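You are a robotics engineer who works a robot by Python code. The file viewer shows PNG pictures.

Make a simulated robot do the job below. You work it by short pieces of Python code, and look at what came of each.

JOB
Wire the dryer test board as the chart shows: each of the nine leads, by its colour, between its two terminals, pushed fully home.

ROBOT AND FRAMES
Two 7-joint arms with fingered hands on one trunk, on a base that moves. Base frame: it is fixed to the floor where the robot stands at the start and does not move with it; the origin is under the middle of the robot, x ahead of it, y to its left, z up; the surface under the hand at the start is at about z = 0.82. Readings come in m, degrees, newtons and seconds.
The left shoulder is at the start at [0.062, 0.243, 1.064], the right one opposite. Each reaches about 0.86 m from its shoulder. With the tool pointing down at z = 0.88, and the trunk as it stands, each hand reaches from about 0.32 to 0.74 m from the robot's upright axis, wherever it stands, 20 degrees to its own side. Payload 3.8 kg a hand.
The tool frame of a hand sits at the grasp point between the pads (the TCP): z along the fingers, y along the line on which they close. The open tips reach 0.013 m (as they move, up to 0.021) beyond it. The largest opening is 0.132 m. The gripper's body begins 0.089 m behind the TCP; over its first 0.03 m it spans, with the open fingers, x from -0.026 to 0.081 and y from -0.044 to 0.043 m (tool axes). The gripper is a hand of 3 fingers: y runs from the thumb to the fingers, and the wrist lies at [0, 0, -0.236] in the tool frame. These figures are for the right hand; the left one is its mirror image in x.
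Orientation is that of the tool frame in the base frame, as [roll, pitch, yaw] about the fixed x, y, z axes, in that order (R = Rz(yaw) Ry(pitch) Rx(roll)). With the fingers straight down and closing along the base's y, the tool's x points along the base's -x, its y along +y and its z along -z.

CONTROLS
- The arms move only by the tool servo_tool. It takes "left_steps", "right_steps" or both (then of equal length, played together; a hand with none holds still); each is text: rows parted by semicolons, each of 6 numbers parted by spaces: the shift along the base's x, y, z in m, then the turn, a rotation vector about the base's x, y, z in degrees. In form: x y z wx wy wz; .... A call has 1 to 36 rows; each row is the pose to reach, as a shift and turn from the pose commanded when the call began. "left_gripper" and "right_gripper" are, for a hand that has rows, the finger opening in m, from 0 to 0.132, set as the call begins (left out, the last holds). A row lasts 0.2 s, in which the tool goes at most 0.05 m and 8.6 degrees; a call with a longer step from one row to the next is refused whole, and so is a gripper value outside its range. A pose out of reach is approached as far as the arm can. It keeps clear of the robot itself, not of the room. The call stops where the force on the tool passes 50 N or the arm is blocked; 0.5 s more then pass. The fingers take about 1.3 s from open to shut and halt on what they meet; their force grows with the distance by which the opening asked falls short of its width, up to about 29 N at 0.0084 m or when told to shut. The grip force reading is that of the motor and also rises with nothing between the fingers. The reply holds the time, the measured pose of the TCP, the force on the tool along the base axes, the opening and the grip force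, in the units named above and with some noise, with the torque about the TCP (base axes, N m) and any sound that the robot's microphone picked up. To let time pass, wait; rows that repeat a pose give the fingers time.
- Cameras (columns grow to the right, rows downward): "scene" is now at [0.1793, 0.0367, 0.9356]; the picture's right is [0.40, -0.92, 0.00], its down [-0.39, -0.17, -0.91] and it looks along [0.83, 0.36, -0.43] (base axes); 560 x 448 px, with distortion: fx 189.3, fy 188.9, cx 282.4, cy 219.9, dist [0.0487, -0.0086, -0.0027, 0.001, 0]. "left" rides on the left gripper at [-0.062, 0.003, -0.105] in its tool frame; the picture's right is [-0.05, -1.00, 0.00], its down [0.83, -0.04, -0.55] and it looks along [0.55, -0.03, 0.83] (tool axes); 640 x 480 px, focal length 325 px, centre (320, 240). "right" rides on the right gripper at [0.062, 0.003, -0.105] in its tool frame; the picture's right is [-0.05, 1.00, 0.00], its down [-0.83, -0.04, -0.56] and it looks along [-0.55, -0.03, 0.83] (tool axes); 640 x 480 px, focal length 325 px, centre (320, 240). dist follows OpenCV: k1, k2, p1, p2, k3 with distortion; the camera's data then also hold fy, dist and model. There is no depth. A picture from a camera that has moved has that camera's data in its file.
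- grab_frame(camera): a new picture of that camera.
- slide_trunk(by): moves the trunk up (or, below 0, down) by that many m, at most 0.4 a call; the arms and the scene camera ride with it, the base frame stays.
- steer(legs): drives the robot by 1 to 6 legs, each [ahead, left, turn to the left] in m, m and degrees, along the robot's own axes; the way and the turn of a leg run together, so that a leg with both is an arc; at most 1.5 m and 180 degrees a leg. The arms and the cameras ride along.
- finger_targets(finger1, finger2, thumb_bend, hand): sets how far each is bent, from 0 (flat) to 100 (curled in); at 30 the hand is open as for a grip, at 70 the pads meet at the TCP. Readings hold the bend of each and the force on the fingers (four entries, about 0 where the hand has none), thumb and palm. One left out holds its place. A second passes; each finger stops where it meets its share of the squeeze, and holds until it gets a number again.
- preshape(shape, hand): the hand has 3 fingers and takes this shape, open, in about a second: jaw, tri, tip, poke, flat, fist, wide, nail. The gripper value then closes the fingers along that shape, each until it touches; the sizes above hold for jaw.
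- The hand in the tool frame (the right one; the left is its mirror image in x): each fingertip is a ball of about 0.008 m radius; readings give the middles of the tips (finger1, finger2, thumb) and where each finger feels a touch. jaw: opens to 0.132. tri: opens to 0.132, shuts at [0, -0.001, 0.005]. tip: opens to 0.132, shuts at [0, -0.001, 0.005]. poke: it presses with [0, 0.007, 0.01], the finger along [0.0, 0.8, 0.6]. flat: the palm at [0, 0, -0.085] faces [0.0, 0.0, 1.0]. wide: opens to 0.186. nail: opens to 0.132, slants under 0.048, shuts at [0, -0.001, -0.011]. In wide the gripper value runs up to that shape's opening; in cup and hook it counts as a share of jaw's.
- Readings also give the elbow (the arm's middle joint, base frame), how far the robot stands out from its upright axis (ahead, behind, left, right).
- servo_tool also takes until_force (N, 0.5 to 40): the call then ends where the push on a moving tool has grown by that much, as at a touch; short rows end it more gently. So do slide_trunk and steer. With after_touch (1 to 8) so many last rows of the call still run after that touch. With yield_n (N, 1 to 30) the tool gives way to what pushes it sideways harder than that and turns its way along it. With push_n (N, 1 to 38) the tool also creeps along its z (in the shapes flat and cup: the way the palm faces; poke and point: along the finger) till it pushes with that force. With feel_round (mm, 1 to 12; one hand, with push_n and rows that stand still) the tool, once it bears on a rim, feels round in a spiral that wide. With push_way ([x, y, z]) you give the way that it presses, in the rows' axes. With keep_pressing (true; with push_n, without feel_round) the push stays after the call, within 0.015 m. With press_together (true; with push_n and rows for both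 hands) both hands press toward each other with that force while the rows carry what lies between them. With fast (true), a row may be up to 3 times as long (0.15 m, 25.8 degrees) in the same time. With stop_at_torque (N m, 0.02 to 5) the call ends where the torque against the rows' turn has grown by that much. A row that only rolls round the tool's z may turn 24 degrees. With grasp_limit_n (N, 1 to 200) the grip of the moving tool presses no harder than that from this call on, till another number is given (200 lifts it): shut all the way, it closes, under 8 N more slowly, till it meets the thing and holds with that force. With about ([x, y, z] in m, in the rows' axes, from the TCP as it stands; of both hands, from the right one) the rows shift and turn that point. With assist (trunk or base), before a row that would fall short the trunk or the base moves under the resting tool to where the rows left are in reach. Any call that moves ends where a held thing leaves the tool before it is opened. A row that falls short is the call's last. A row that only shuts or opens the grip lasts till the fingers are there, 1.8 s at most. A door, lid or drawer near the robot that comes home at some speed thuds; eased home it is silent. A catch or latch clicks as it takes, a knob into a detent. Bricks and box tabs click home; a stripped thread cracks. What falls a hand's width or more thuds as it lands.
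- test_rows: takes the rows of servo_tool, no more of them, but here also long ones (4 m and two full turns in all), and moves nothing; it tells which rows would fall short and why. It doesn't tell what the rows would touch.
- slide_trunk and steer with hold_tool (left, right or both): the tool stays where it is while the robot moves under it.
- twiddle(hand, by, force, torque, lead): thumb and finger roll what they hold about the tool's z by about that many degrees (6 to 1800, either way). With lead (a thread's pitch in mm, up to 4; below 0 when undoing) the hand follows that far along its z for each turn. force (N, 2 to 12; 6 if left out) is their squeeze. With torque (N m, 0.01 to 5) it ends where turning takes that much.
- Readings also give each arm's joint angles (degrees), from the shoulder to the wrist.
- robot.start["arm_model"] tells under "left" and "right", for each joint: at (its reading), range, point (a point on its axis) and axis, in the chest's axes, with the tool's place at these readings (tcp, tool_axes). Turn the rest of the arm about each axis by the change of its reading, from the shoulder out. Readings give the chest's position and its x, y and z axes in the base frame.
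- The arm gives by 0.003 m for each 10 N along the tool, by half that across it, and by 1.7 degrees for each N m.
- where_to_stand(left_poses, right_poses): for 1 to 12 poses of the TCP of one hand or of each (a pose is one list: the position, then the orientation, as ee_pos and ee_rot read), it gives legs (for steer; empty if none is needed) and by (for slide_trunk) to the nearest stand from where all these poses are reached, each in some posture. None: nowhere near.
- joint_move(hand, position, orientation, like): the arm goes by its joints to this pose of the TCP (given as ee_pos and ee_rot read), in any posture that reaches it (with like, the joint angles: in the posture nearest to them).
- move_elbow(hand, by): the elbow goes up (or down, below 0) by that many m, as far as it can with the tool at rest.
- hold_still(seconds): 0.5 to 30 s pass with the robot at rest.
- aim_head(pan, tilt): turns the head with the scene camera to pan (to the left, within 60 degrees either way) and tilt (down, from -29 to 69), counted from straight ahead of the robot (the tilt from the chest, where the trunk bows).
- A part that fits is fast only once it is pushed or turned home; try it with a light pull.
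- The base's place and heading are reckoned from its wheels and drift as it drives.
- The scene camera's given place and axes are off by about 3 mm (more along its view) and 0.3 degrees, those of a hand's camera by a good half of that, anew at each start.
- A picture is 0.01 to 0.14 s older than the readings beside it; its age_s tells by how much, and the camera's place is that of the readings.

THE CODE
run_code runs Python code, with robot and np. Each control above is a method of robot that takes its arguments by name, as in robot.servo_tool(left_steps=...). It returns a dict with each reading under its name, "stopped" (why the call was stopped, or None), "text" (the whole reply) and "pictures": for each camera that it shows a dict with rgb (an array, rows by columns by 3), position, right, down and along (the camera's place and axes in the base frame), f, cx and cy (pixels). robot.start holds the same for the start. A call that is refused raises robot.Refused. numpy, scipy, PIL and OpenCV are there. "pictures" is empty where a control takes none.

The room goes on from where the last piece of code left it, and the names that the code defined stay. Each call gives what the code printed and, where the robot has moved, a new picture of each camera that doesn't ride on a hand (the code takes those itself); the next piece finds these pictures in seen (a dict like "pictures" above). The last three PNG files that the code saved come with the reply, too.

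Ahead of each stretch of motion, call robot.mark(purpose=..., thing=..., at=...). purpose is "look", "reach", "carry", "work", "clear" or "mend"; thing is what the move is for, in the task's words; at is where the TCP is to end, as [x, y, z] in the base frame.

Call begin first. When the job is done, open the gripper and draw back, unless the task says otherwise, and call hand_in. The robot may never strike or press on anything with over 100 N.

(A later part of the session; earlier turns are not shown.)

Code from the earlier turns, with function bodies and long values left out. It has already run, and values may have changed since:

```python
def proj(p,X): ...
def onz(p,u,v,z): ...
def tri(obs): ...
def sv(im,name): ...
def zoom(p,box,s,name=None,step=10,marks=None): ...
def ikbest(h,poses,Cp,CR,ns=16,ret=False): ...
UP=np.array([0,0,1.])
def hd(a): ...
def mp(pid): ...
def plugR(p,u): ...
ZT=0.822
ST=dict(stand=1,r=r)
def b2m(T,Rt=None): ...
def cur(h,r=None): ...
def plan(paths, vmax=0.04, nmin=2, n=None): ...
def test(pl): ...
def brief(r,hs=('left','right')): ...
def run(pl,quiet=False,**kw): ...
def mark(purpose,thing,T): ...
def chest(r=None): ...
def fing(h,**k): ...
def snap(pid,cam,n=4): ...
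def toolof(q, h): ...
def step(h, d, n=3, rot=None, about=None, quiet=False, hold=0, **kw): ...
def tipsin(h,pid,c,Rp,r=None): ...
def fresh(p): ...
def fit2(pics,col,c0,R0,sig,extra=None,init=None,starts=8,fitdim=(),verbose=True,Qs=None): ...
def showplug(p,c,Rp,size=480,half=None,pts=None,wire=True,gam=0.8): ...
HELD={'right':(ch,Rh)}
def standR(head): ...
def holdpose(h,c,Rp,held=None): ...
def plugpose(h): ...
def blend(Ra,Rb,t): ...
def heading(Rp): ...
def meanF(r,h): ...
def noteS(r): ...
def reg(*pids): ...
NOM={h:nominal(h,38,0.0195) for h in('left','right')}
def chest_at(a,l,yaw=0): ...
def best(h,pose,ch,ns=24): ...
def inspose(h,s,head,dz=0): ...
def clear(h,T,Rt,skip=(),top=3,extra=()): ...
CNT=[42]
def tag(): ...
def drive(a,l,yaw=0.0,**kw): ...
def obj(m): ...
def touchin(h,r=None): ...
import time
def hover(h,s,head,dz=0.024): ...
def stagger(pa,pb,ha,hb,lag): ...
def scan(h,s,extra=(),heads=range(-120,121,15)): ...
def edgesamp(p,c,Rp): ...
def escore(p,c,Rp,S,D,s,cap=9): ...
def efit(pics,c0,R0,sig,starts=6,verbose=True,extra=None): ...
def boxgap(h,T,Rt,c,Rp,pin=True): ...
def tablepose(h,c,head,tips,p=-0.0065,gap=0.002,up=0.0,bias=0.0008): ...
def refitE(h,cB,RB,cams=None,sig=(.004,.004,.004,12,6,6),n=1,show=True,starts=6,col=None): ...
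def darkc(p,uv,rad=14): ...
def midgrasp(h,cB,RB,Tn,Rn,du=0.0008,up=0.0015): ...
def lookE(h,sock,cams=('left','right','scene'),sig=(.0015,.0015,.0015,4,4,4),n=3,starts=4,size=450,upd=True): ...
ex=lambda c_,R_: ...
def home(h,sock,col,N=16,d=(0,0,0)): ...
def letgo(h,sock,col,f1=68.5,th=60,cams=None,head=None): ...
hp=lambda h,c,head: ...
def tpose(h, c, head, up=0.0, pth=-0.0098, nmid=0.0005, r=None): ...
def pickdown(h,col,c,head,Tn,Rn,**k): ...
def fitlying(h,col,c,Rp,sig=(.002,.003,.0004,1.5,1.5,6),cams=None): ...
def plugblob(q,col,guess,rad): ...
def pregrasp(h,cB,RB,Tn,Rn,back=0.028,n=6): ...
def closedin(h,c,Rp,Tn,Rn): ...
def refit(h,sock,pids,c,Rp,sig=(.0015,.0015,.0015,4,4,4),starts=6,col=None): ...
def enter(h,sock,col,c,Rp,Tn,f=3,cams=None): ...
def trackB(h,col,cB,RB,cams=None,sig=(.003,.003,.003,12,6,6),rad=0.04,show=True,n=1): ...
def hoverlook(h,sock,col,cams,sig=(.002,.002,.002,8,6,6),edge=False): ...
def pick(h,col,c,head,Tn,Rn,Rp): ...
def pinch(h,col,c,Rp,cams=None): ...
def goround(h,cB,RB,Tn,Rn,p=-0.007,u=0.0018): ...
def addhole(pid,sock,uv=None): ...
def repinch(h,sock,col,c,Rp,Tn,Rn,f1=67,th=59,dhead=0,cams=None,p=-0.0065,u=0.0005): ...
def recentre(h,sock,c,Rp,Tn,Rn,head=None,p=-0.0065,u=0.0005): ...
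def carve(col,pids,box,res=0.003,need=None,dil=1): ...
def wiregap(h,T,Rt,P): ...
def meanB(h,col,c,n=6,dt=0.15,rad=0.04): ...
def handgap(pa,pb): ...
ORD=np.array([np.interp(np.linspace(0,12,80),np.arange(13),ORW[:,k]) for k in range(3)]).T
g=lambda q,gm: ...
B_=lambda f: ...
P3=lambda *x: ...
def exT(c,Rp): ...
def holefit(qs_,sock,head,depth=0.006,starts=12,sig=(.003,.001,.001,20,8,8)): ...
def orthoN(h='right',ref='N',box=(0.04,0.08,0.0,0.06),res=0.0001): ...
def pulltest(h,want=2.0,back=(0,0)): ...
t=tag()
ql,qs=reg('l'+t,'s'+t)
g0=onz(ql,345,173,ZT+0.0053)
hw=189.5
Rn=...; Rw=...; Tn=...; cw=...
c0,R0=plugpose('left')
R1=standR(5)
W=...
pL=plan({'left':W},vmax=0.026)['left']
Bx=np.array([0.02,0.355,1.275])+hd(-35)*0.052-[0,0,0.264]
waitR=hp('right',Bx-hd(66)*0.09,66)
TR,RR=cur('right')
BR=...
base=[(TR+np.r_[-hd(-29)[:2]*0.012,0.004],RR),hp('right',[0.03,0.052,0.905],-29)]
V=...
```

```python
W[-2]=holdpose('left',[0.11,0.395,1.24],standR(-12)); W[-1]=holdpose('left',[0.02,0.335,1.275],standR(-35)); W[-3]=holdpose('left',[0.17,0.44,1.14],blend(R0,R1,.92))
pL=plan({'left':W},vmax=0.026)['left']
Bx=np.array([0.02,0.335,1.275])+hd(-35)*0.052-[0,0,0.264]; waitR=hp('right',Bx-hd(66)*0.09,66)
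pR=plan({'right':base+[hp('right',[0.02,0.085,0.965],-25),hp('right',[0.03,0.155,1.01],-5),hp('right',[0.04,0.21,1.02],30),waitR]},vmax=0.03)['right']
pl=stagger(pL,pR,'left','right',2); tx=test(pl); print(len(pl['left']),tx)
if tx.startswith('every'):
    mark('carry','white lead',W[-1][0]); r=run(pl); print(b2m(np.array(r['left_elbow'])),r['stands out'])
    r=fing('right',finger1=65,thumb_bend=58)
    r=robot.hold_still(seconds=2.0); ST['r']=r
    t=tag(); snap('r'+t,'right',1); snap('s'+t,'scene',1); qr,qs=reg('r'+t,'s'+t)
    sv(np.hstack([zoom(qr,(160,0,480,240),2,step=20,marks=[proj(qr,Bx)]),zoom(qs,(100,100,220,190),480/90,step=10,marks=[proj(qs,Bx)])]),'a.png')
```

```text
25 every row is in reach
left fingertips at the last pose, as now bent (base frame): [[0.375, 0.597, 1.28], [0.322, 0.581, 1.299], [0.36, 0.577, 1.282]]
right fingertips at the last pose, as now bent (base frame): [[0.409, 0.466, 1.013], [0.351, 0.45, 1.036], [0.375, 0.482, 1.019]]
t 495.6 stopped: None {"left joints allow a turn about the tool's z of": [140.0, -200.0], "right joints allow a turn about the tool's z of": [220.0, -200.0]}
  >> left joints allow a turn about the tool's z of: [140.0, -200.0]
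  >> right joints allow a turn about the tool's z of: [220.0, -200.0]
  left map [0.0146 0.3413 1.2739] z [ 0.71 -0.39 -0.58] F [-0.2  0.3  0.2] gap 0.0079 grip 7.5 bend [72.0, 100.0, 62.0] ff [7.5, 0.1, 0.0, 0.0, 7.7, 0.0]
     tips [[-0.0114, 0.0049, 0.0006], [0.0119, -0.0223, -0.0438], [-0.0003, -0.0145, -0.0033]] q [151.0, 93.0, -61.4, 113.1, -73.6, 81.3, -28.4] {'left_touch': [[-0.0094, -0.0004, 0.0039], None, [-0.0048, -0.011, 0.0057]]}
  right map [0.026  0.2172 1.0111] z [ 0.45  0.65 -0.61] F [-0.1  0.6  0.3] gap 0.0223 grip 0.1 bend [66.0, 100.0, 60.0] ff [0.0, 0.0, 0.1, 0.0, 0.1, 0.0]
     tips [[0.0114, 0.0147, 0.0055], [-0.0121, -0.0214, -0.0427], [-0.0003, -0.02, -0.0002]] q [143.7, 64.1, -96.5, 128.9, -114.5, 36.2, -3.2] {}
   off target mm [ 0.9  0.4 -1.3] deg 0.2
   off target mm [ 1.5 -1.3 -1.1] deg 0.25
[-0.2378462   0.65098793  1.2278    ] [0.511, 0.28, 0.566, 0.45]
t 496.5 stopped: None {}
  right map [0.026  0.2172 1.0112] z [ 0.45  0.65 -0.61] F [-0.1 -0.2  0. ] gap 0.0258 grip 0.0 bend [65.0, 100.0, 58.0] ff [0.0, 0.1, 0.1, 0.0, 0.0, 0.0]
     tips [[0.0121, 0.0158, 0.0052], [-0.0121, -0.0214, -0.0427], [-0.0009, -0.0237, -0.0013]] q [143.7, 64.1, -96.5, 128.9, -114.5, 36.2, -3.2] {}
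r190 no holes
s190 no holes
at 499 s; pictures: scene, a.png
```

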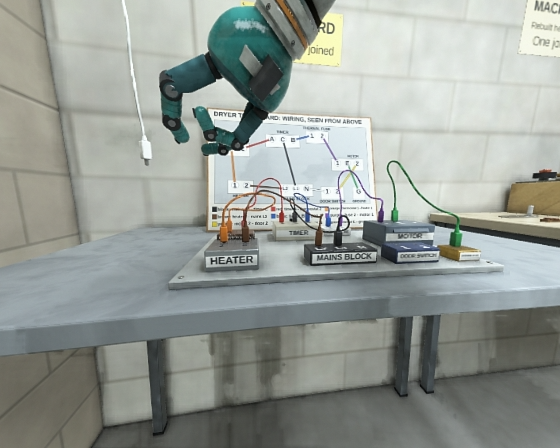

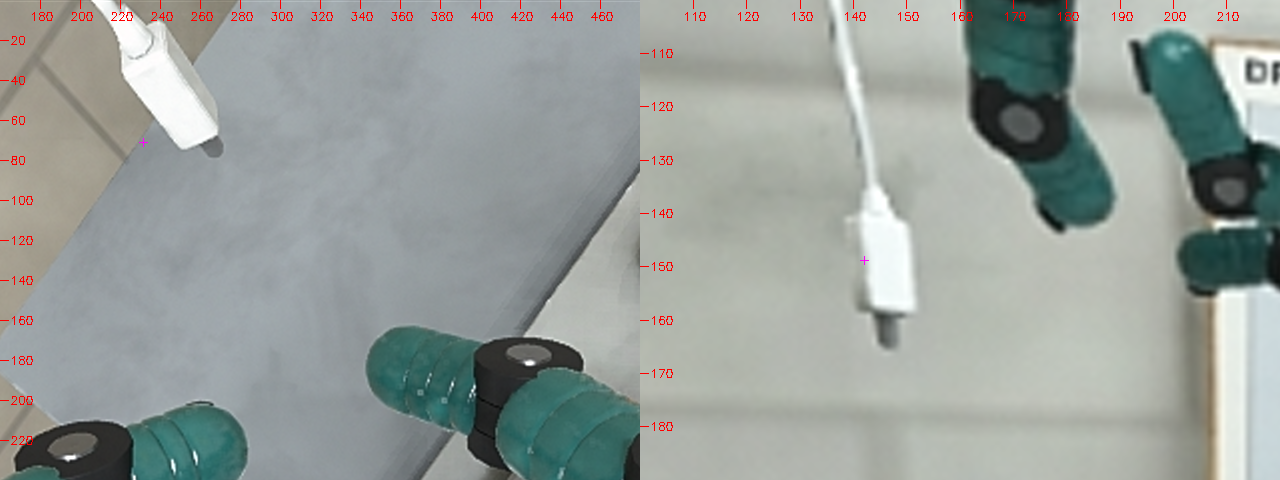

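```python
cB,e=tri([(qr,245,45),(qs,145.3,149.3)]); print(cB,e)
t=tag(); snap('l'+t,'left',2); snap('r'+t,'right',1); snap('s'+t,'scene',1); ql,qr,qs=reg('l'+t,'r'+t,'s'+t)
cB,RB=efit([qr,qs],cB,standR(66),(.003,.004,.004,15,5,5),starts=12); Tn,Rn=toolof(qr,'right'); print(cB,heading(RB),RB[:,0])
cA,RA=plugpose('left'); print(touchin('left'))
sv(np.hstack([showplug(qr,cB,RB,450),showplug(qs,cB,RB,450),showplug(ql,cA,RA,450,half=70,gam=1.5)]),'c.png')
```

```text
[0.07623657 0.30697577 1.01260768] [array([-1.46, -0.46]), array([0.48, 0.37])]
l191 holes [('m2', 0.61)] shift mm [ 3.1 -0.2]
r191 no holes
s191 no holes
efit shift [ 2.1 -3.8  0.6] turn [20.5 -4.2 -0. ] scores [276, 275, 275, 263, 235, 202, 156, 120, 60, 50, 38, 38] 2nd [-0.1 -0.   0.1  0.   0.   0. ]
[0.07253195 0.30799444 1.01053304] 45.47677901214806 [-0.04200163 -0.06028013 -0.99729743]
[[-3.9, -5.7, 0.9], None, [-5.2, 4.6, -1.9]]
at 499 s; pictures: c.png
```

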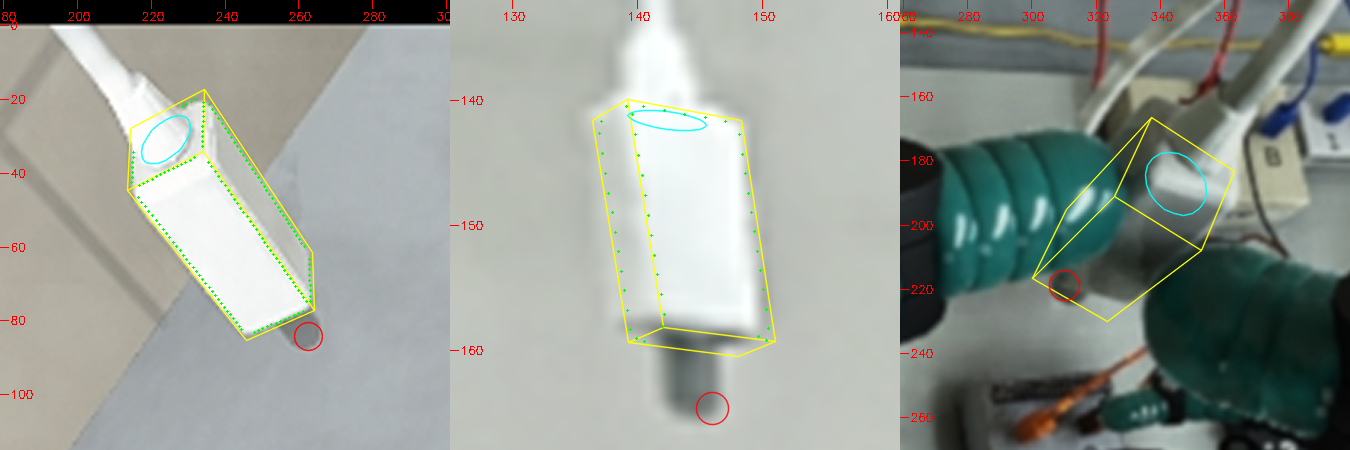

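```python
cB=np.array([0.074,0.3075,1.0115]); RB=plugR([-0.02,-0.04,-1],-hd(47))
G_=holdpose('right',cB,RB,NOM['right']); print(best('right',G_,chest()),test(plan({'right':[(G_[0]+RB[:,2]*0.028,G_[1]),G_]})).split('\n')[0],wiregap('right',*G_,ORD))
r=pregrasp('right',cB,RB,Tn,Rn,0.028,n=7); print(r['stopped'],noteS(r))
time.sleep(1.0)
cB,RB,Tn,Rn=refitE('right',cB,RB,cams=('right','scene'),sig=(.003,.004,.004,12,4,4),starts=12)
```

```text
(34, [123, 35, -66, 110, -125, 78, 2], 1.12) every row is in reach (101, 'f2m')
move mm [25.7 66.   2.5] turn [ -2.3   0.7 -19. ]
None []
r192 no holes
s192 no holes
efit shift [ 1.3 -3.6  2.7] turn [-0.5 -0.9 -1.5] scores [152, 151, 129, 119, 110, 107, 81, 67, 65, 49, 27, 26] 2nd [ 1.2 -0.8 -0.9  2.4 -0.3  0.6]
 c [0.0695 0.3079 1.0102] head 47.4 axis [-0.05  -0.033 -0.998] tips [[-3.8, 23.0, 27.1], [-25.9, -28.5, 60.6], [-10.4, -18.2, 21.9]]
at 501 s; pictures: scene, c.png
```

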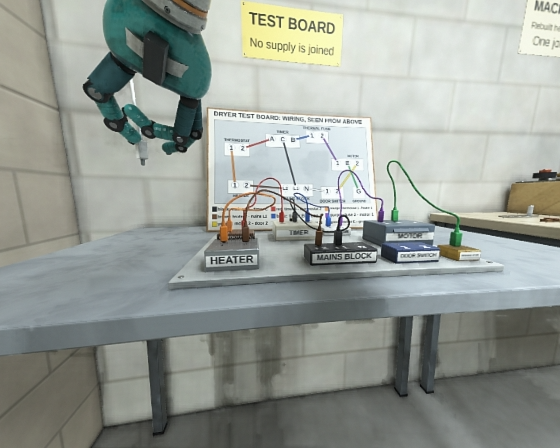

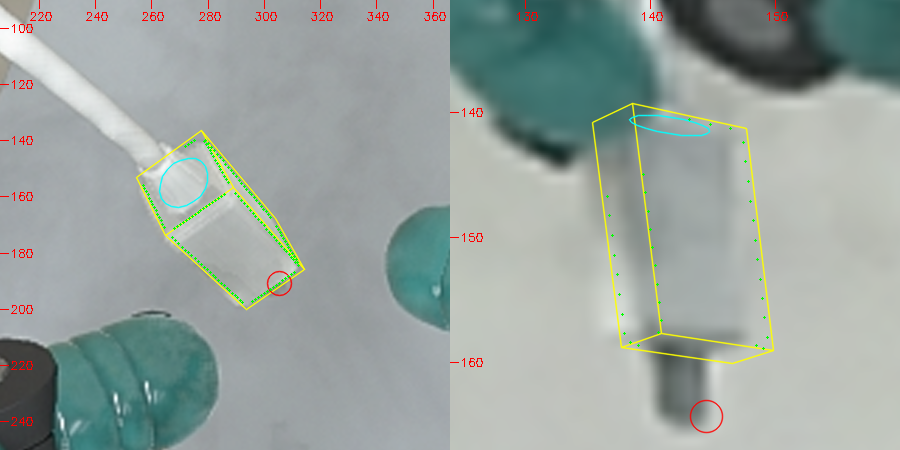

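```python
c1=cB.copy()
cB,RB,Tn,Rn=refitE('right',cB,RB,cams=('right',),sig=(.002,.003,.003,5,3,3),starts=8)
if np.linalg.norm(cB-c1)<0.006:
    cm=(cB+c1)/2; r=goround('right',cm,RB,Tn,Rn,u=0.0022)
    cB,RB,Tn,Rn=refitE('right',cm,RB,cams=('right',),sig=(.001,.003,.003,5,3,3),starts=8); print(closedin('right',cB,RB,Tn,Rn)); t=str(CNT[0]); snap('s'+t,'scene',2)
    sv(np.hstack([showplug(fresh(mp('r'+t)),cB,RB,500,half=70,gam=1.3),showplug(fresh(mp('s'+t)),cB,RB,500,half=25,pts=np.array(ST['r']['right_fingertips'])@Rn.T+Tn)]),'c.png')
```

```text
r193 no holes
efit shift [ 1.  -0.5 -0.8] turn [ 2.5 -0.3  2.1] scores [135, 114, 98, 98, 92, 85, 48, 45] 2nd [-1.8  0.3  2.2 -0.3  2.  -0.1]
 c [0.0697 0.3088 1.0092] head 45.0 axis [-0.027 -0.063 -0.998] tips [[-3.7, 24.9, 26.9], [-27.5, -24.3, 62.7], [-11.8, -16.3, 23.6]]
move [13.4 21.1 -2.8] [-1.6  0.  -2.1]
r194 no holes
efit shift [ 0.2 -3.5  1.5] turn [-4.8 -0.2 -2.1] scores [93, 82, 69, 56, 52, 39, 32, 27] 2nd [-0.2  0.5  0.8  1.5  1.6 -0.7]
 c [0.0661 0.3098 1.0096] head 49.8 axis [-0.057 -0.04  -0.998] tips [[-3.8, 21.6, 4.2], [-25.4, -32.8, 33.2], [-9.5, -19.2, -4.3]]
[[-7.9 14.4  3. ]
 [-7.3 -9.7  1.2]]
at 502 s; pictures: scene, c.png
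```

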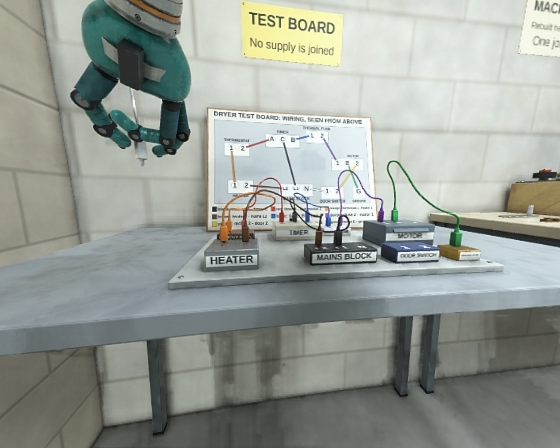

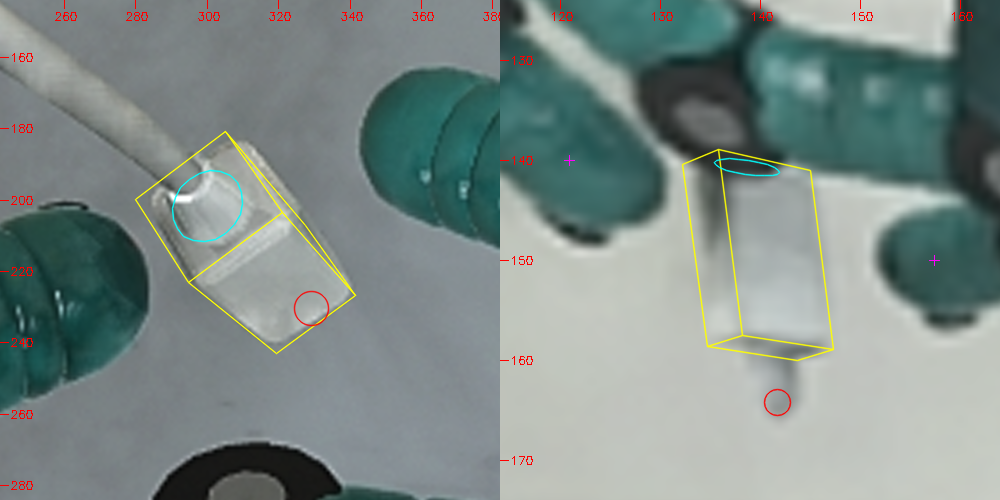

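```python
t=tag(); snap('r'+t,'right',4); snap('s'+t,'scene',4); qr,qs=reg('r'+t,'s'+t); Tn,Rn=toolof(qr,'right')
for init,hh in((cB,47),(cB+RB[:,1]*0.0015+RB[:,0]*0.001,42)):
    c2,R2=efit([qr,qs],init,plugR([-0.04,-0.04,-1],-hd(hh)),(.002,.003,.003,8,4,4),starts=16); print(c2.round(4),heading(R2),R2[:,0].round(3),closedin('right',c2,R2,Tn,Rn).tolist())
sv(np.hstack([showplug(qr,c2,R2,500,half=50,gam=1.5),showplug(qr,c2,R2,500,half=50,gam=1.5,wire=False),showplug(qs,c2,R2,500,half=25,pts=np.array(ST['r']['right_fingertips'])@Rn.T+Tn)]),'c.png')
```

```text
r195 no holes
s195 no holes
efit shift [ 2.1 -0.4 -1.1] turn [ 1.5 -1.1 -1. ] scores [136, 124, 120, 119, 119, 119, 119, 119, 118, 116, 116, 112, 103, 95, 91, 55] 2nd [-0.6  0.9  0.3  1.   0.   1.1]
[0.0664 0.3108 1.0074] 45.5413577895634 [-0.065 -0.042 -0.997] [[-10.0, 14.9, 3.1], [-9.4, -9.2, 3.1]]
efit shift [-0.1 -0.5 -0.4] turn [-3.6 -0.6 -0.2] scores [160, 126, 115, 115, 113, 112, 112, 112, 112, 112, 110, 109, 107, 105, 99, 44] 2nd [ 0.6 -0.8 -0.2 -0.2 -0.2 -1.8]
[0.0671 0.3094 1.0087] 45.60919758739924 [-0.05  -0.045 -0.998] [[-8.6, 13.6, 2.4], [-8.3, -10.5, 2.4]]
at 502 s; pictures: c.png
```

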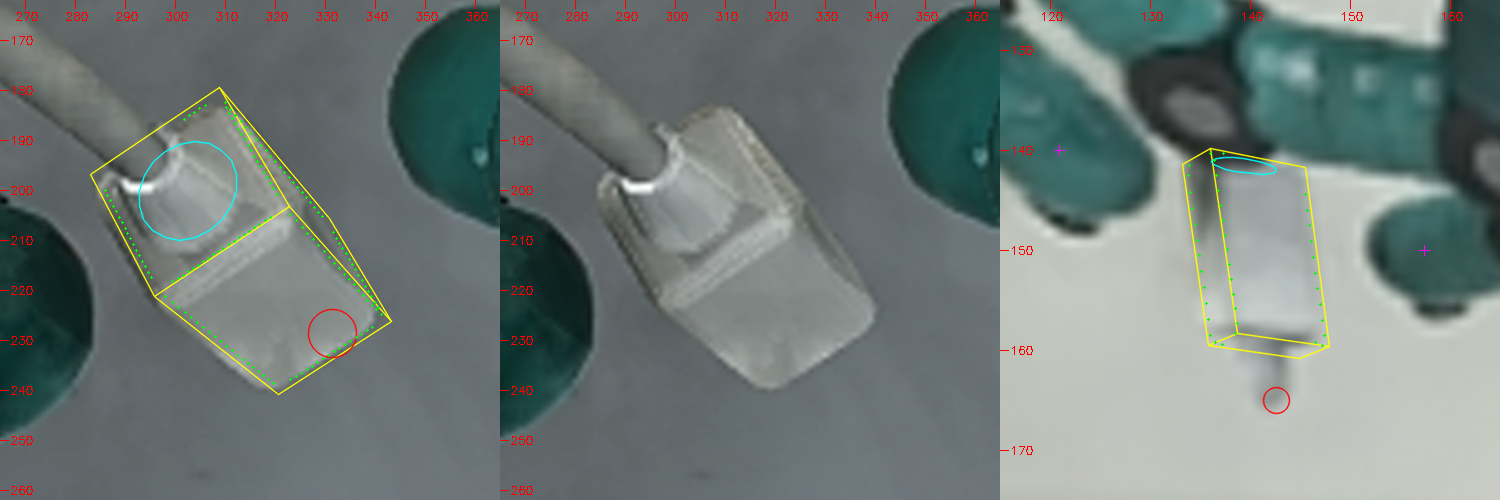

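```python
r=fing('right',finger1=80,thumb_bend=64.5)
cB,RB,Tn,Rn=refitE('right',c2+[0,0,0.001]+R2[:,1]*0.001,R2,cams=('right','scene'),sig=(.0015,.002,.002,8,6,8),n=3,starts=16); HELD['right']=(Rn.T@(cB-Tn),Rn.T@RB); print(touchin('right'))
```

```text
t 503.5 stopped: None {}
  right map [0.0634 0.3045 1.0124] z [ 0.64  0.41 -0.65] F [-0.8  0.3  0.7] gap 0.0048 grip 16.6 bend [73.0, 100.0, 65.0] ff [16.9, 0.1, 0.0, 0.0, 16.7, 0.0]
     tips [[0.0118, 0.0054, 0.0], [-0.0121, -0.0214, -0.0427], [0.0, -0.012, -0.0025]] q [148.5, 37.8, -94.5, 110.2, -114.4, 57.8, 18.5] {'right_touch': [[0.0097, 0.002, -0.0006], None, [0.0033, -0.0081, -0.0032]]}
r196 no holes
s196 no holes
efit shift [-0.7  0.5  3.9] turn [-8.7 -3.   5.4] scores [82, 79, 78, 74, 48, 44, 44, 43, 40, 38, 37, 32, 26, 25, 19, 17] 2nd [ 1.1 -0.  -0.5  0.7 -0.1  0.3]
 c [0.0655 0.3057 1.0106] head 54.3 axis [-0.011 -0.146 -0.989] tips [[-8.0, 10.5, 1.0], [-26.6, -34.5, 28.3], [-8.1, -10.4, -2.2]]
[[-8.2, 6.5, 0.4], None, [-9.2, -5.6, -0.7]]
at 504 s; pictures: scene, c.png
```

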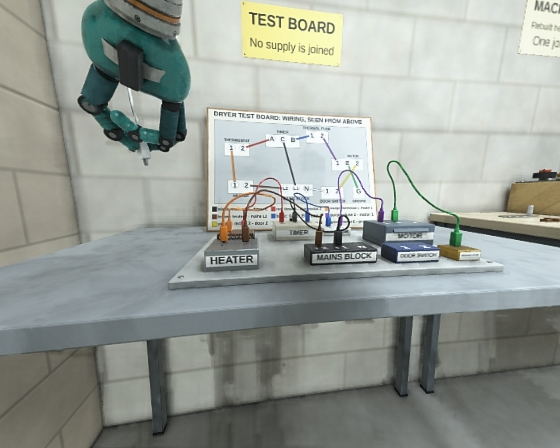

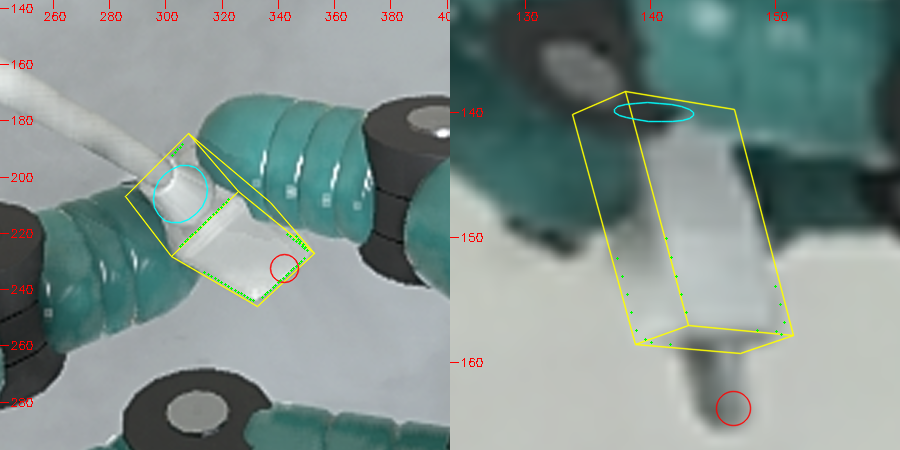

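```python
mark('mend','hanging plug of the white lead',cur('right')[0]+[0,0,-0.003])
r=fing('right',finger1=66,thumb_bend=59)
r=step('right',-hd(46)*0.002+[0,0,-0.0028],2,hold=3,quiet=True)
t=tag(); snap('r'+t,'right',2); snap('s'+t,'scene',2); qr,qs=reg('r'+t,'s'+t); Tn,Rn=toolof(qr,'right')
cB,RB=efit([qr,qs],c2,R2,(.002,.003,.003,6,3,3),starts=20); print(cB.round(4),heading(RB),RB[:,0].round(3),closedin('right',cB,RB,Tn,Rn).tolist())
sv(np.hstack([showplug(qr,cB,RB,500,half=50,gam=1.5),showplug(qs,cB,RB,500,half=25,pts=np.array(ST['r']['right_fingertips'])@Rn.T+Tn)]),'c.png')
```

```text
t 504.7 stopped: None {}
  right map [0.0634 0.3045 1.0124] z [ 0.64  0.41 -0.65] F [ 0.3 -0.1  0.8] gap 0.0222 grip 0.0 bend [66.0, 100.0, 60.0] ff [0.0, 0.1, 0.0, 0.0, 0.0, 0.0]
     tips [[0.0127, 0.0155, 0.0056], [-0.0121, -0.0214, -0.0427], [-0.0001, -0.0202, -0.0006]] q [148.5, 37.8, -94.5, 110.2, -114.4, 57.8, 18.5] {}
r197 no holes
s197 no holes
efit shift [-0.3 -0.7  2.7] turn [ 0.   4.9 -5.5] scores [142, 139, 130, 122, 122, 122, 122, 122, 121, 121, 121, 120, 120, 119, 114, 114, 112, 112, 112, 112] 2nd [ 0.9 -0.2 -1.9 -0.5 -2.7 -0.2]
[0.0647 0.308  1.0091] 45.30450482509697 [-0.058  0.084 -0.995] [[-5.9, 13.6, 0.7], [-3.2, -10.3, 0.8]]
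at 506 s; pictures: scene, c.png
```

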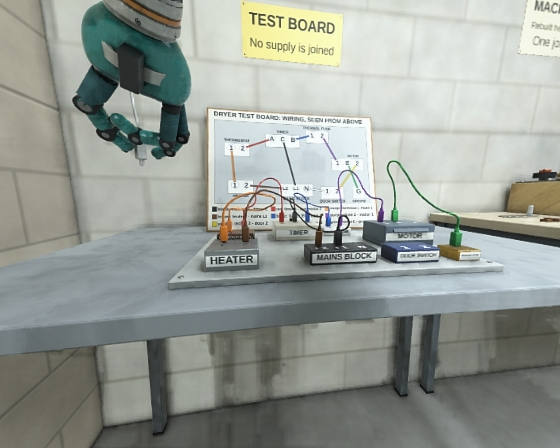

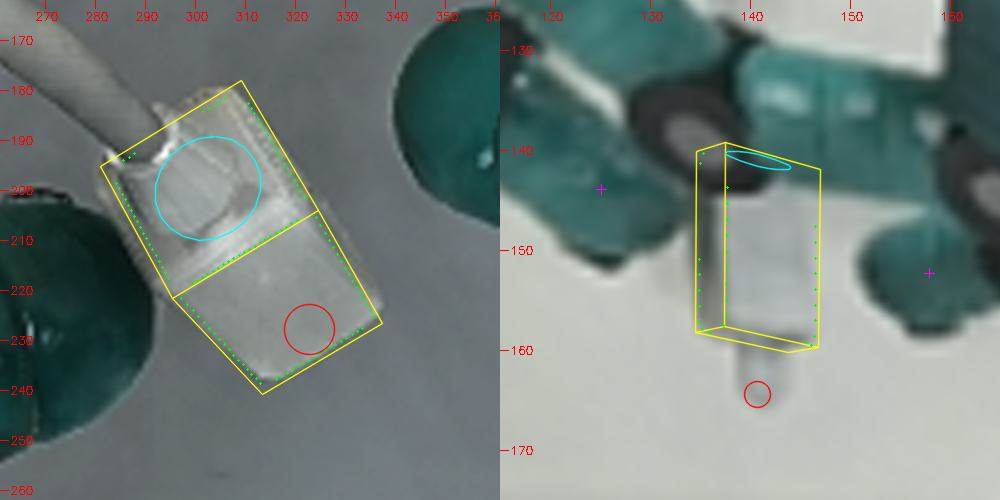

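```python
t=tag(); snap('r'+t,'right',8); snap('s'+t,'scene',8); qr,qs=reg('r'+t,'s'+t); Tn,Rn=toolof(qr,'right')
def enh(q,lo,hi): return dict(q,rgb=np.clip((np.asarray(q['rgb']).astype(float)-lo)/(hi-lo)*255,0,255))
sv(np.hstack([zoom(enh(qr,90,220),(272,168,348,248),10,step=5),zoom(enh(qs,110,240),(126,136,156,168),25,step=5)]),'c.png')
```

```text
r198 no holes
s198 no holes
at 506 s; pictures: c.png
```

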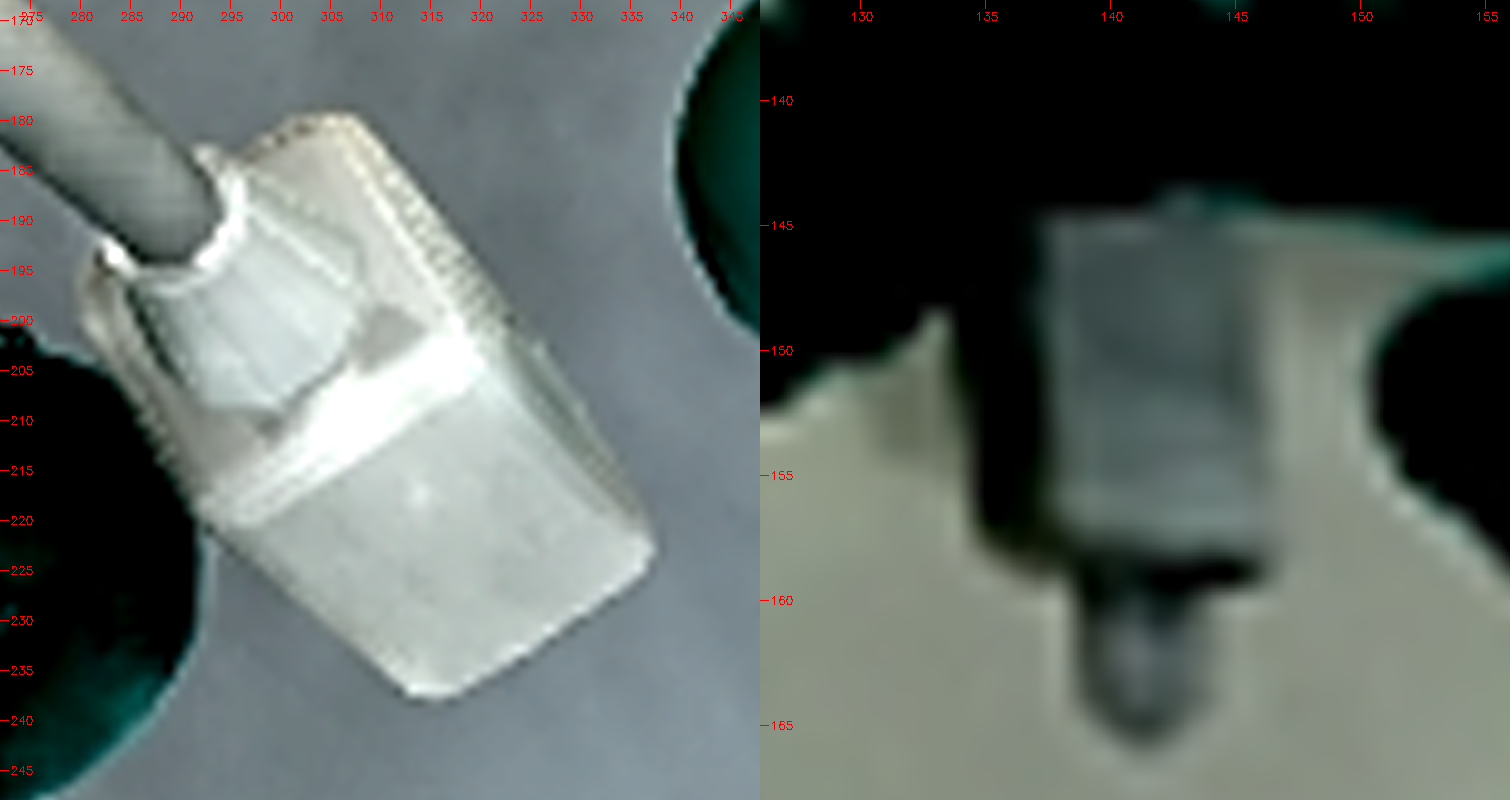

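```python
def poly(pts,n=4):
    pts=np.array(pts,float); return np.vstack([np.linspace(a,b,n,endpoint=False) for a,b in zip(pts[:-1],pts[1:])]+[pts[-1:]])
Qr=np.vstack([poly([(297,182.6),(302.5,179.6),(305.5,179),(308,180.2),(315,189),(326,202),(333,214.5),(337,221.5),(337.3,224),(335,227),(327,232),(318,237.5),(315,238),(312.3,236.8),(303,229.3),(295,222.8)]),poly([(280.2,196),(280.2,199.5),(281.5,202)])])
Qs_=np.vstack([poly([(134,150),(134.4,157.5)]),poly([(145.7,147),(146.4,158)])])
cB,RB=fit2([qr,qs],'white',cB,plugR([-0.03,-0.02,-1],-hd(45)),(.003,.003,.003,10,5,5),Qs=[Qr,Qs_],starts=10); cl_=closedin('right',cB,RB,Tn,Rn); print(cB.round(4),heading(RB),RB[:,0].round(3),cl_.tolist())
sv(np.hstack([showplug(qr,cB,RB,500,half=50,gam=1.5),showplug(qs,cB,RB,500,half=25,pts=np.array(ST['r']['right_fingertips'])@Rn.T+Tn)]),'c.png')
```

```text
white shift [ 0.1 -0.2 -0.9] turn [ 2.5 -0.5 -0.2] sd [1.  0.2 0.5] [1.3 1.  0.6] n [(70, 70), (10, 10)] rms 0.43 {}
[0.0652 0.3088 1.0089] 42.515278175569826 [-0.038 -0.024 -0.999] [[-4.7, 14.3, 1.1], [-4.2, -9.7, 2.4]]
at 506 s; pictures: c.png
```

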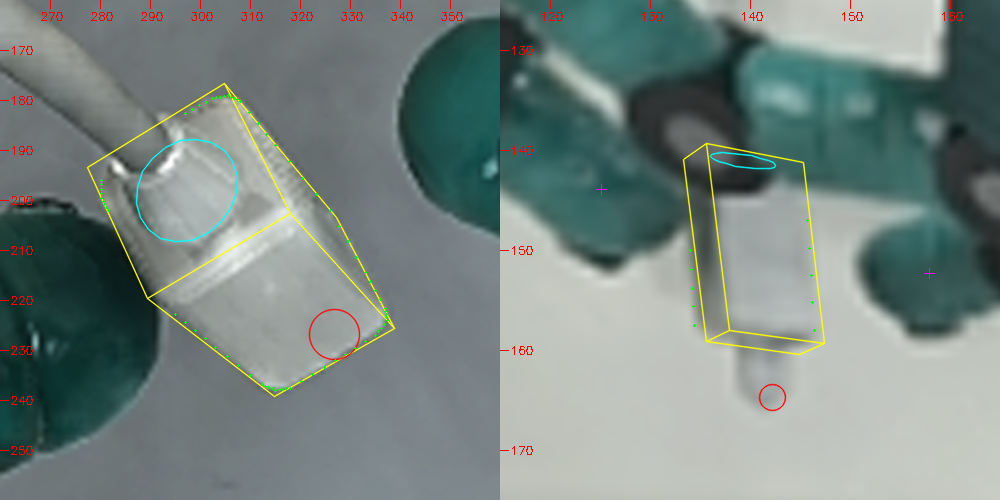

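```python
r=step('right',-RB[:,1]*0.0024+RB[:,2]*0.0006+[0,0,0.0014],2,hold=1,quiet=True)
r=fing('right',finger1=80,thumb_bend=64.5)
cB,RB,Tn,Rn=refitE('right',cB,RB,cams=('right','scene'),sig=(.001,.002,.002,6,4,6),n=3,starts=16); HELD['right']=(Rn.T@(cB-Tn),Rn.T@RB); print(touchin('right'))
```

```text
t 507.7 stopped: None {}
  right map [0.0601 0.3048 1.0115] z [ 0.64  0.41 -0.65] F [-0.5 -0.2  1.2] gap 0.0084 grip 15.8 bend [73.0, 100.0, 64.0] ff [15.4, 0.1, 0.0, 0.0, 15.3, 0.0]
     tips [[0.0112, 0.006, 0.0016], [-0.0121, -0.0214, -0.0427], [-0.0003, -0.0151, -0.0001]] q [148.5, 37.6, -94.3, 110.8, -114.8, 58.3, 19.3] {'right_touch': [[0.0089, 0.0008, 0.001], None, [0.0027, -0.0098, -0.0006]]}
r199 no holes
s199 no holes
efit shift [-0.7 -1.7 -0.3] turn [-0.3 -0.2  4.5] scores [97, 97, 96, 95, 95, 95, 95, 95, 95, 95, 92, 91, 90, 83, 65, 49] 2nd [ 0. -0. -0.  0. -0. -0.]
 c [0.0643 0.3103 1.0096] head 42.9 axis [ 0.012 -0.084 -0.996] tips [[-6.0, 12.0, 2.3], [-27.1, -27.5, 37.7], [-6.5, -12.1, 1.2]]
[[-6.6, 6.3, 1.9], None, [-7.0, -6.1, 2.2]]
at 508 s; pictures: scene, c.png
```

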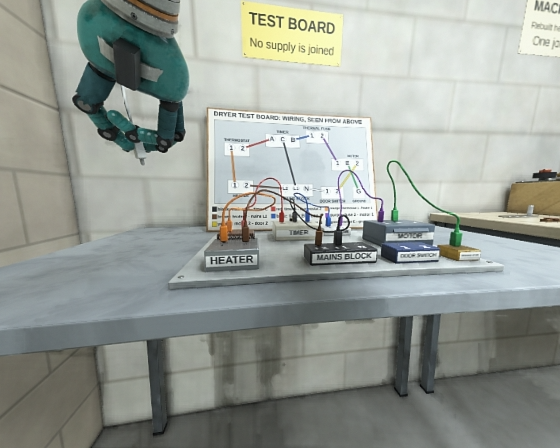

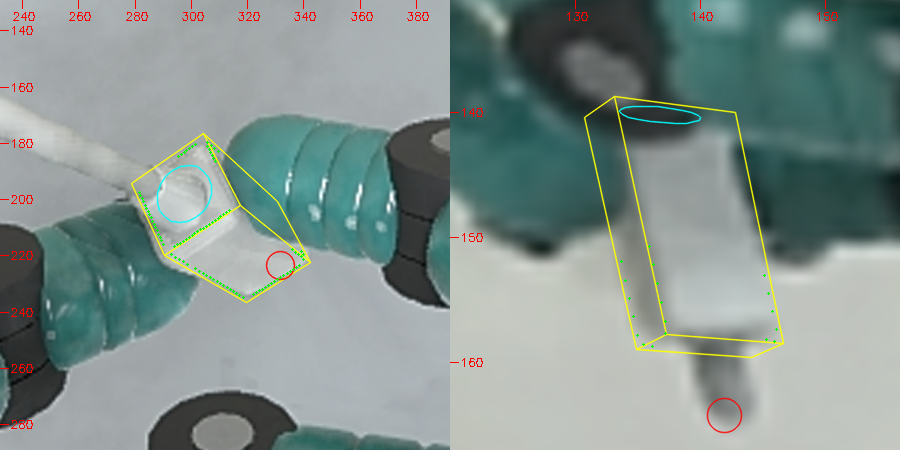

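```python
scan('right','N',(),range(15,106,15)); scan('left','d1',('N',),range(-75,31,15)); scan('left','d2',('N','d1'),range(-15,46,10)); scan('right','d1',(),range(-30,106,15)); scan('left','N',('d1',),range(-15,46,10))
for D in(0.40,0.43,0.46):
    for bl in(-0.03,-0.07,-0.11):
        ch=chest_at(-D,bl); o_=[best('right',inspose('right','N',50),ch),best('left',inspose('left','d1',-40),ch,40),best('left',inspose('left','d1',-25),ch,40)]
        print(D,bl,o_)
```

```text
right N () 15:-1(plug_L1/thm) 30:5(plug_L1/thm) 45:8(door/f2m) 60:8(door/f2m) 75:8(door/f2m) 90:10(door/f2m) 105:10(mains/th)
left d1 ('N',) -75:-13(wire_N/f1p) -60:-6(wire_N/f1p) -45:7(plug_N/f1p) -30:10(door/th) -15:10(door/th) 0:10(door/th) 15:10(door/th) 30:10(door/th)
left d2 ('N', 'd1') -15:-3(plug_d1/f1m) -5:2(plug_d1/f1) 5:6(plug_d1/f1) 15:9(plug_d1/f1) 25:10(door/th) 35:10(door/th) 45:10(door/th)
right d1 () -30:10(door/th) -15:10(door/th) 0:10(door/th) 15:10(door/th) 30:10(door/th) 45:9(door/f2m) 60:8(door/f2m) 75:8(door/f2m) 90:4(wire_G/f2p) 105:-4(wire_G/lamp)
left N ('d1',) -15:-3(plug_L1/f1m) -5:2(plug_L1/f1) 5:6(plug_L1/f1) 15:4(wire_d1/thp) 25:5(wire_d1/thp) 35:4(wire_d1/thp) 45:7(wire_d1/thp)
0.4 -0.03 [(1, [83, 58, -62, 143, -151, 72, 0], 0.99), (9, [121, 38, -96, 134, -151, 81, 42], 1.12), (14, [136, 26, -104, 129, -138, 87, 64], 1.18)]
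0.4 -0.07 [(5, [79, 46, -57, 139, -153, 81, -5], 0.94), (3, [120, 45, -97, 140, -154, 80, 41], 1.12), (8, [136, 31, -108, 136, -141, 86, 67], 1.19)]
0.4 -0.11 [(9, [95, 43, -71, 134, -154, 78, 8], 1.0), None, (2, [130, 40, -106, 142, -146, 90, 61], 1.17)]
0.43 -0.03 [None, (13, [120, 40, -95, 130, -151, 76, 37], 1.12), (18, [132, 29, -103, 125, -140, 84, 58], 1.17)]
0.43 -0.07 [(10, [79, 46, -54, 134, -151, 77, -10], 0.94), (8, [101, 47, -78, 136, -154, 82, 21], 1.03), (12, [129, 36, -102, 132, -144, 86, 56], 1.16)]
0.43 -0.11 [(12, [101, 46, -77, 130, -151, 70, 11], 1.03), (3, [89, 52, -67, 140, -155, 82, 11], 0.99), (6, [127, 44, -104, 138, -148, 85, 55], 1.16)]
0.46 -0.03 [(12, [77, 54, -52, 132, -145, 68, -14], 0.96), (13, [118, 42, -93, 125, -150, 72, 32], 1.11), (22, [132, 31, -104, 121, -141, 79, 55], 1.17)]
0.46 -0.07 [(15, [82, 48, -56, 128, -148, 71, -10], 0.96), (11, [106, 49, -83, 131, -152, 74, 22], 1.06), (16, [125, 39, -100, 128, -145, 82, 50], 1.14)]
0.46 -0.11 [(14, [91, 43, -64, 124, -150, 71, -3], 0.98), (9, [87, 52, -63, 135, -153, 78, 5], 0.99), (10, [120, 47, -98, 133, -149, 83, 46], 1.13)]
at 508 s; pictures: none, as the robot has not moved
```

```python
mark('carry','white lead to mains N',hover('right','N',50,0.016)[0])
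t=drive(-0.455,-0.06); brief(ST['r'])
PR=hover('right','N',50,0.016); PL=holdpose('left',[0.075,0.075,1.045],standR(-40))
WR=[holdpose('right',[0.045,0.0,1.0],standR(48)),holdpose('right',[0.04,-0.045,0.965],standR(50)),(PR[0]+[-0.005,-0.005,0.022],PR[1]),PR]
pl=plan({'right':WR,'left':[holdpose('left',[0.045,0.10,1.17],standR(-38)),PL]},vmax=0.024); tx=test(pl); print(len(pl['left']),tx); print([clear('right',*p,top=1)[0] for p in pl['right']][-7:]); print([round(float(np.linalg.norm(a[0]-b[0])),2) for a,b in zip(pl['left'],pl['right'])]); print([handgap(a,b) for a,b in zip(pl['left'],pl['right'])])
sv(np.hstack([np.asarray(mp('r'+t)['rgb']).astype(np.uint8),np.asarray(mp('l'+t)['rgb']).astype(np.uint8)]),'a.png')
```

```text
stopped None []
l200 holes [('m2', 0.71)] shift mm [0.3 0.6]
r200 no holes
s200 holes [('d2', 0.57)] shift mm [-3.3  0.3]
drift [-0.5 -0.2  1.7] base [-0.457 -0.062  0.051]
t 510.4 stopped: None {}
  left map [0.0062 0.1249 1.2739] z [ 0.71 -0.39 -0.58] F [-0.5  1.6 -0.7] gap 0.0079 grip 7.6 bend [72.0, 100.0, 62.0] ff [7.5, 0.0, 0.0, 0.0, 7.8, 0.1]
     tips [[-0.0114, 0.0049, 0.0006], [0.0119, -0.0223, -0.0438], [-0.0003, -0.0145, -0.0033]] q [151.2, 92.9, -61.4, 112.8, -73.6, 81.5, -28.4] {'left_touch': [[-0.0094, 0.0002, 0.004], None, [-0.0051, -0.0118, 0.0059]]}
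  right map [0.0535 0.0887 1.0102] z [ 0.64  0.41 -0.65] F [ 0.4 -0.8  0. ] gap 0.0083 grip 16.2 bend [72.0, 100.0, 64.0] ff [15.9, 0.0, 0.0, 0.0, 16.0, 0.0]
     tips [[0.0112, 0.006, 0.0016], [-0.0121, -0.0214, -0.0427], [-0.0003, -0.013, -0.0012]] q [148.5, 37.6, -94.3, 110.8, -114.8, 58.3, 19.3] {'right_touch': [[0.0091, 0.0013, 0.0007], None, [0.0022, -0.009, 0.0001]]}
13 every row is in reach
left fingertips at the last pose, as now bent (base frame): [[0.457, 0.343, 1.052], [0.403, 0.332, 1.07], [0.441, 0.326, 1.053]]
right fingertips at the last pose, as now bent (base frame): [[0.454, 0.211, 0.905], [0.402, 0.202, 0.925], [0.435, 0.223, 0.905]]
[('wire_L1/th', 84), ('wire_L1/th', 76), ('wire_L1/th', 62), ('wire_L1/th', 45), ('wire_L1/th', 31), ('wire_L1/th', 23), ('wire_L1/th', 20)]
[0.26, 0.25, 0.24, 0.22, 0.21, 0.21, 0.21, 0.21, 0.21, 0.2, 0.2, 0.19, 0.19]
[130, 128, 129, 133, 139, 141, 141, 144, 144, 140, 135, 131, 128]
at 510 s; pictures: scene, a.png
```

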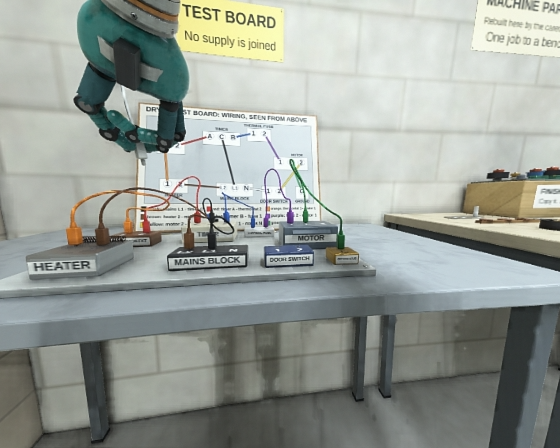

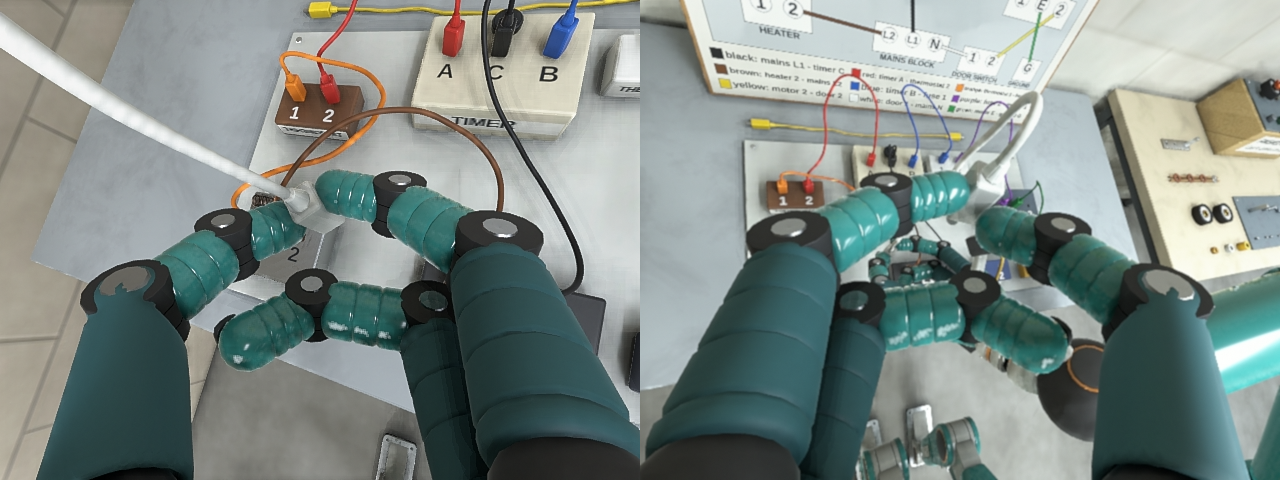

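```python
mark('carry','white lead to mains N',PR[0]); r=run(pl)
c,Rp,Tn,Rn=hoverlook('right','N','white',('right','scene','left'),sig=(.001,.001,.001,4,3,3)); t=str(CNT[0])
sv(np.hstack([np.asarray(mp('r'+t)['rgb']).astype(np.uint8),np.asarray(mp('l'+t)['rgb']).astype(np.uint8)]),'a.png')
```

```text
t 513.4 stopped: None {"left joints allow a turn about the tool's z of": [150.0, -190.0], "right joints allow a turn about the tool's z of": [240.0, -230.0]}
  >> left joints allow a turn about the tool's z of: [150.0, -190.0]
  >> right joints allow a turn about the tool's z of: [240.0, -230.0]
  right map [ 0.0507 -0.0427  0.8998] z [ 0.57  0.53 -0.62] F [ 0.2 -0.2  0.8] gap 0.0077 grip 16.2 bend [72.0, 100.0, 64.0] ff [16.1, 0.0, 0.0, 0.1, 16.1, 0.0]
     tips [[0.0112, 0.006, 0.0016], [-0.0121, -0.0214, -0.0427], [-0.0003, -0.013, -0.0012]] q [127.1, 61.6, -99.4, 131.8, -144.2, 47.2, 21.6] {'right_touch': [[0.0089, 0.0013, 0.001], None, [0.003, -0.0092, -0.0004]]}
  left map [0.0681 0.082  1.0453] z [ 0.68 -0.45 -0.58] F [-0.3  0.8  0.4] gap 0.0079 grip 7.7 bend [72.0, 100.0, 62.0] ff [7.4, 0.0, 0.0, 0.1, 7.7, 0.0]
     tips [[-0.0114, 0.0049, 0.0006], [0.0119, -0.0223, -0.0438], [-0.0003, -0.0145, -0.0033]] q [124.8, 95.9, -75.6, 134.6, -104.4, 47.6, -16.1] {'left_touch': [[-0.0091, -0.0003, 0.0042], None, [-0.0046, -0.0109, 0.0052]]}
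   off target mm [-1.1 -0.8  0.9] deg 0.29
   off target mm [-1.2  0.7  0.1] deg 0.18
r201 holes [('d2', 0.56), ('N', 0.6)] shift mm [ 0.3 -1.6]
s201 no holes
l201 holes [('m2', 0.77)] shift mm [-1.5 -0.4]
  prior [-1.3  0.9 16.9] [-0.001  0.003 -1.   ]
efit shift [0.  0.9 0.7] turn [ 2.8 -1.1  2. ] scores [179, 175, 173, 173, 172, 171, 171, 170, 169, 168] 2nd [ 0.1  0.  -0.  -0.4  0.1 -0.1]
  edge fit [-0.7 -1.  16.9] [ 0.013 -0.035 -0.999]
  use [-0.7 -1.  16.9] [ 0.013 -0.035 -0.999] head 47 [[-6.2, 6.1, 1.3], None, [-7.1, -6.0, 1.8]]
at 513 s; pictures: scene, f.png, a.png
```

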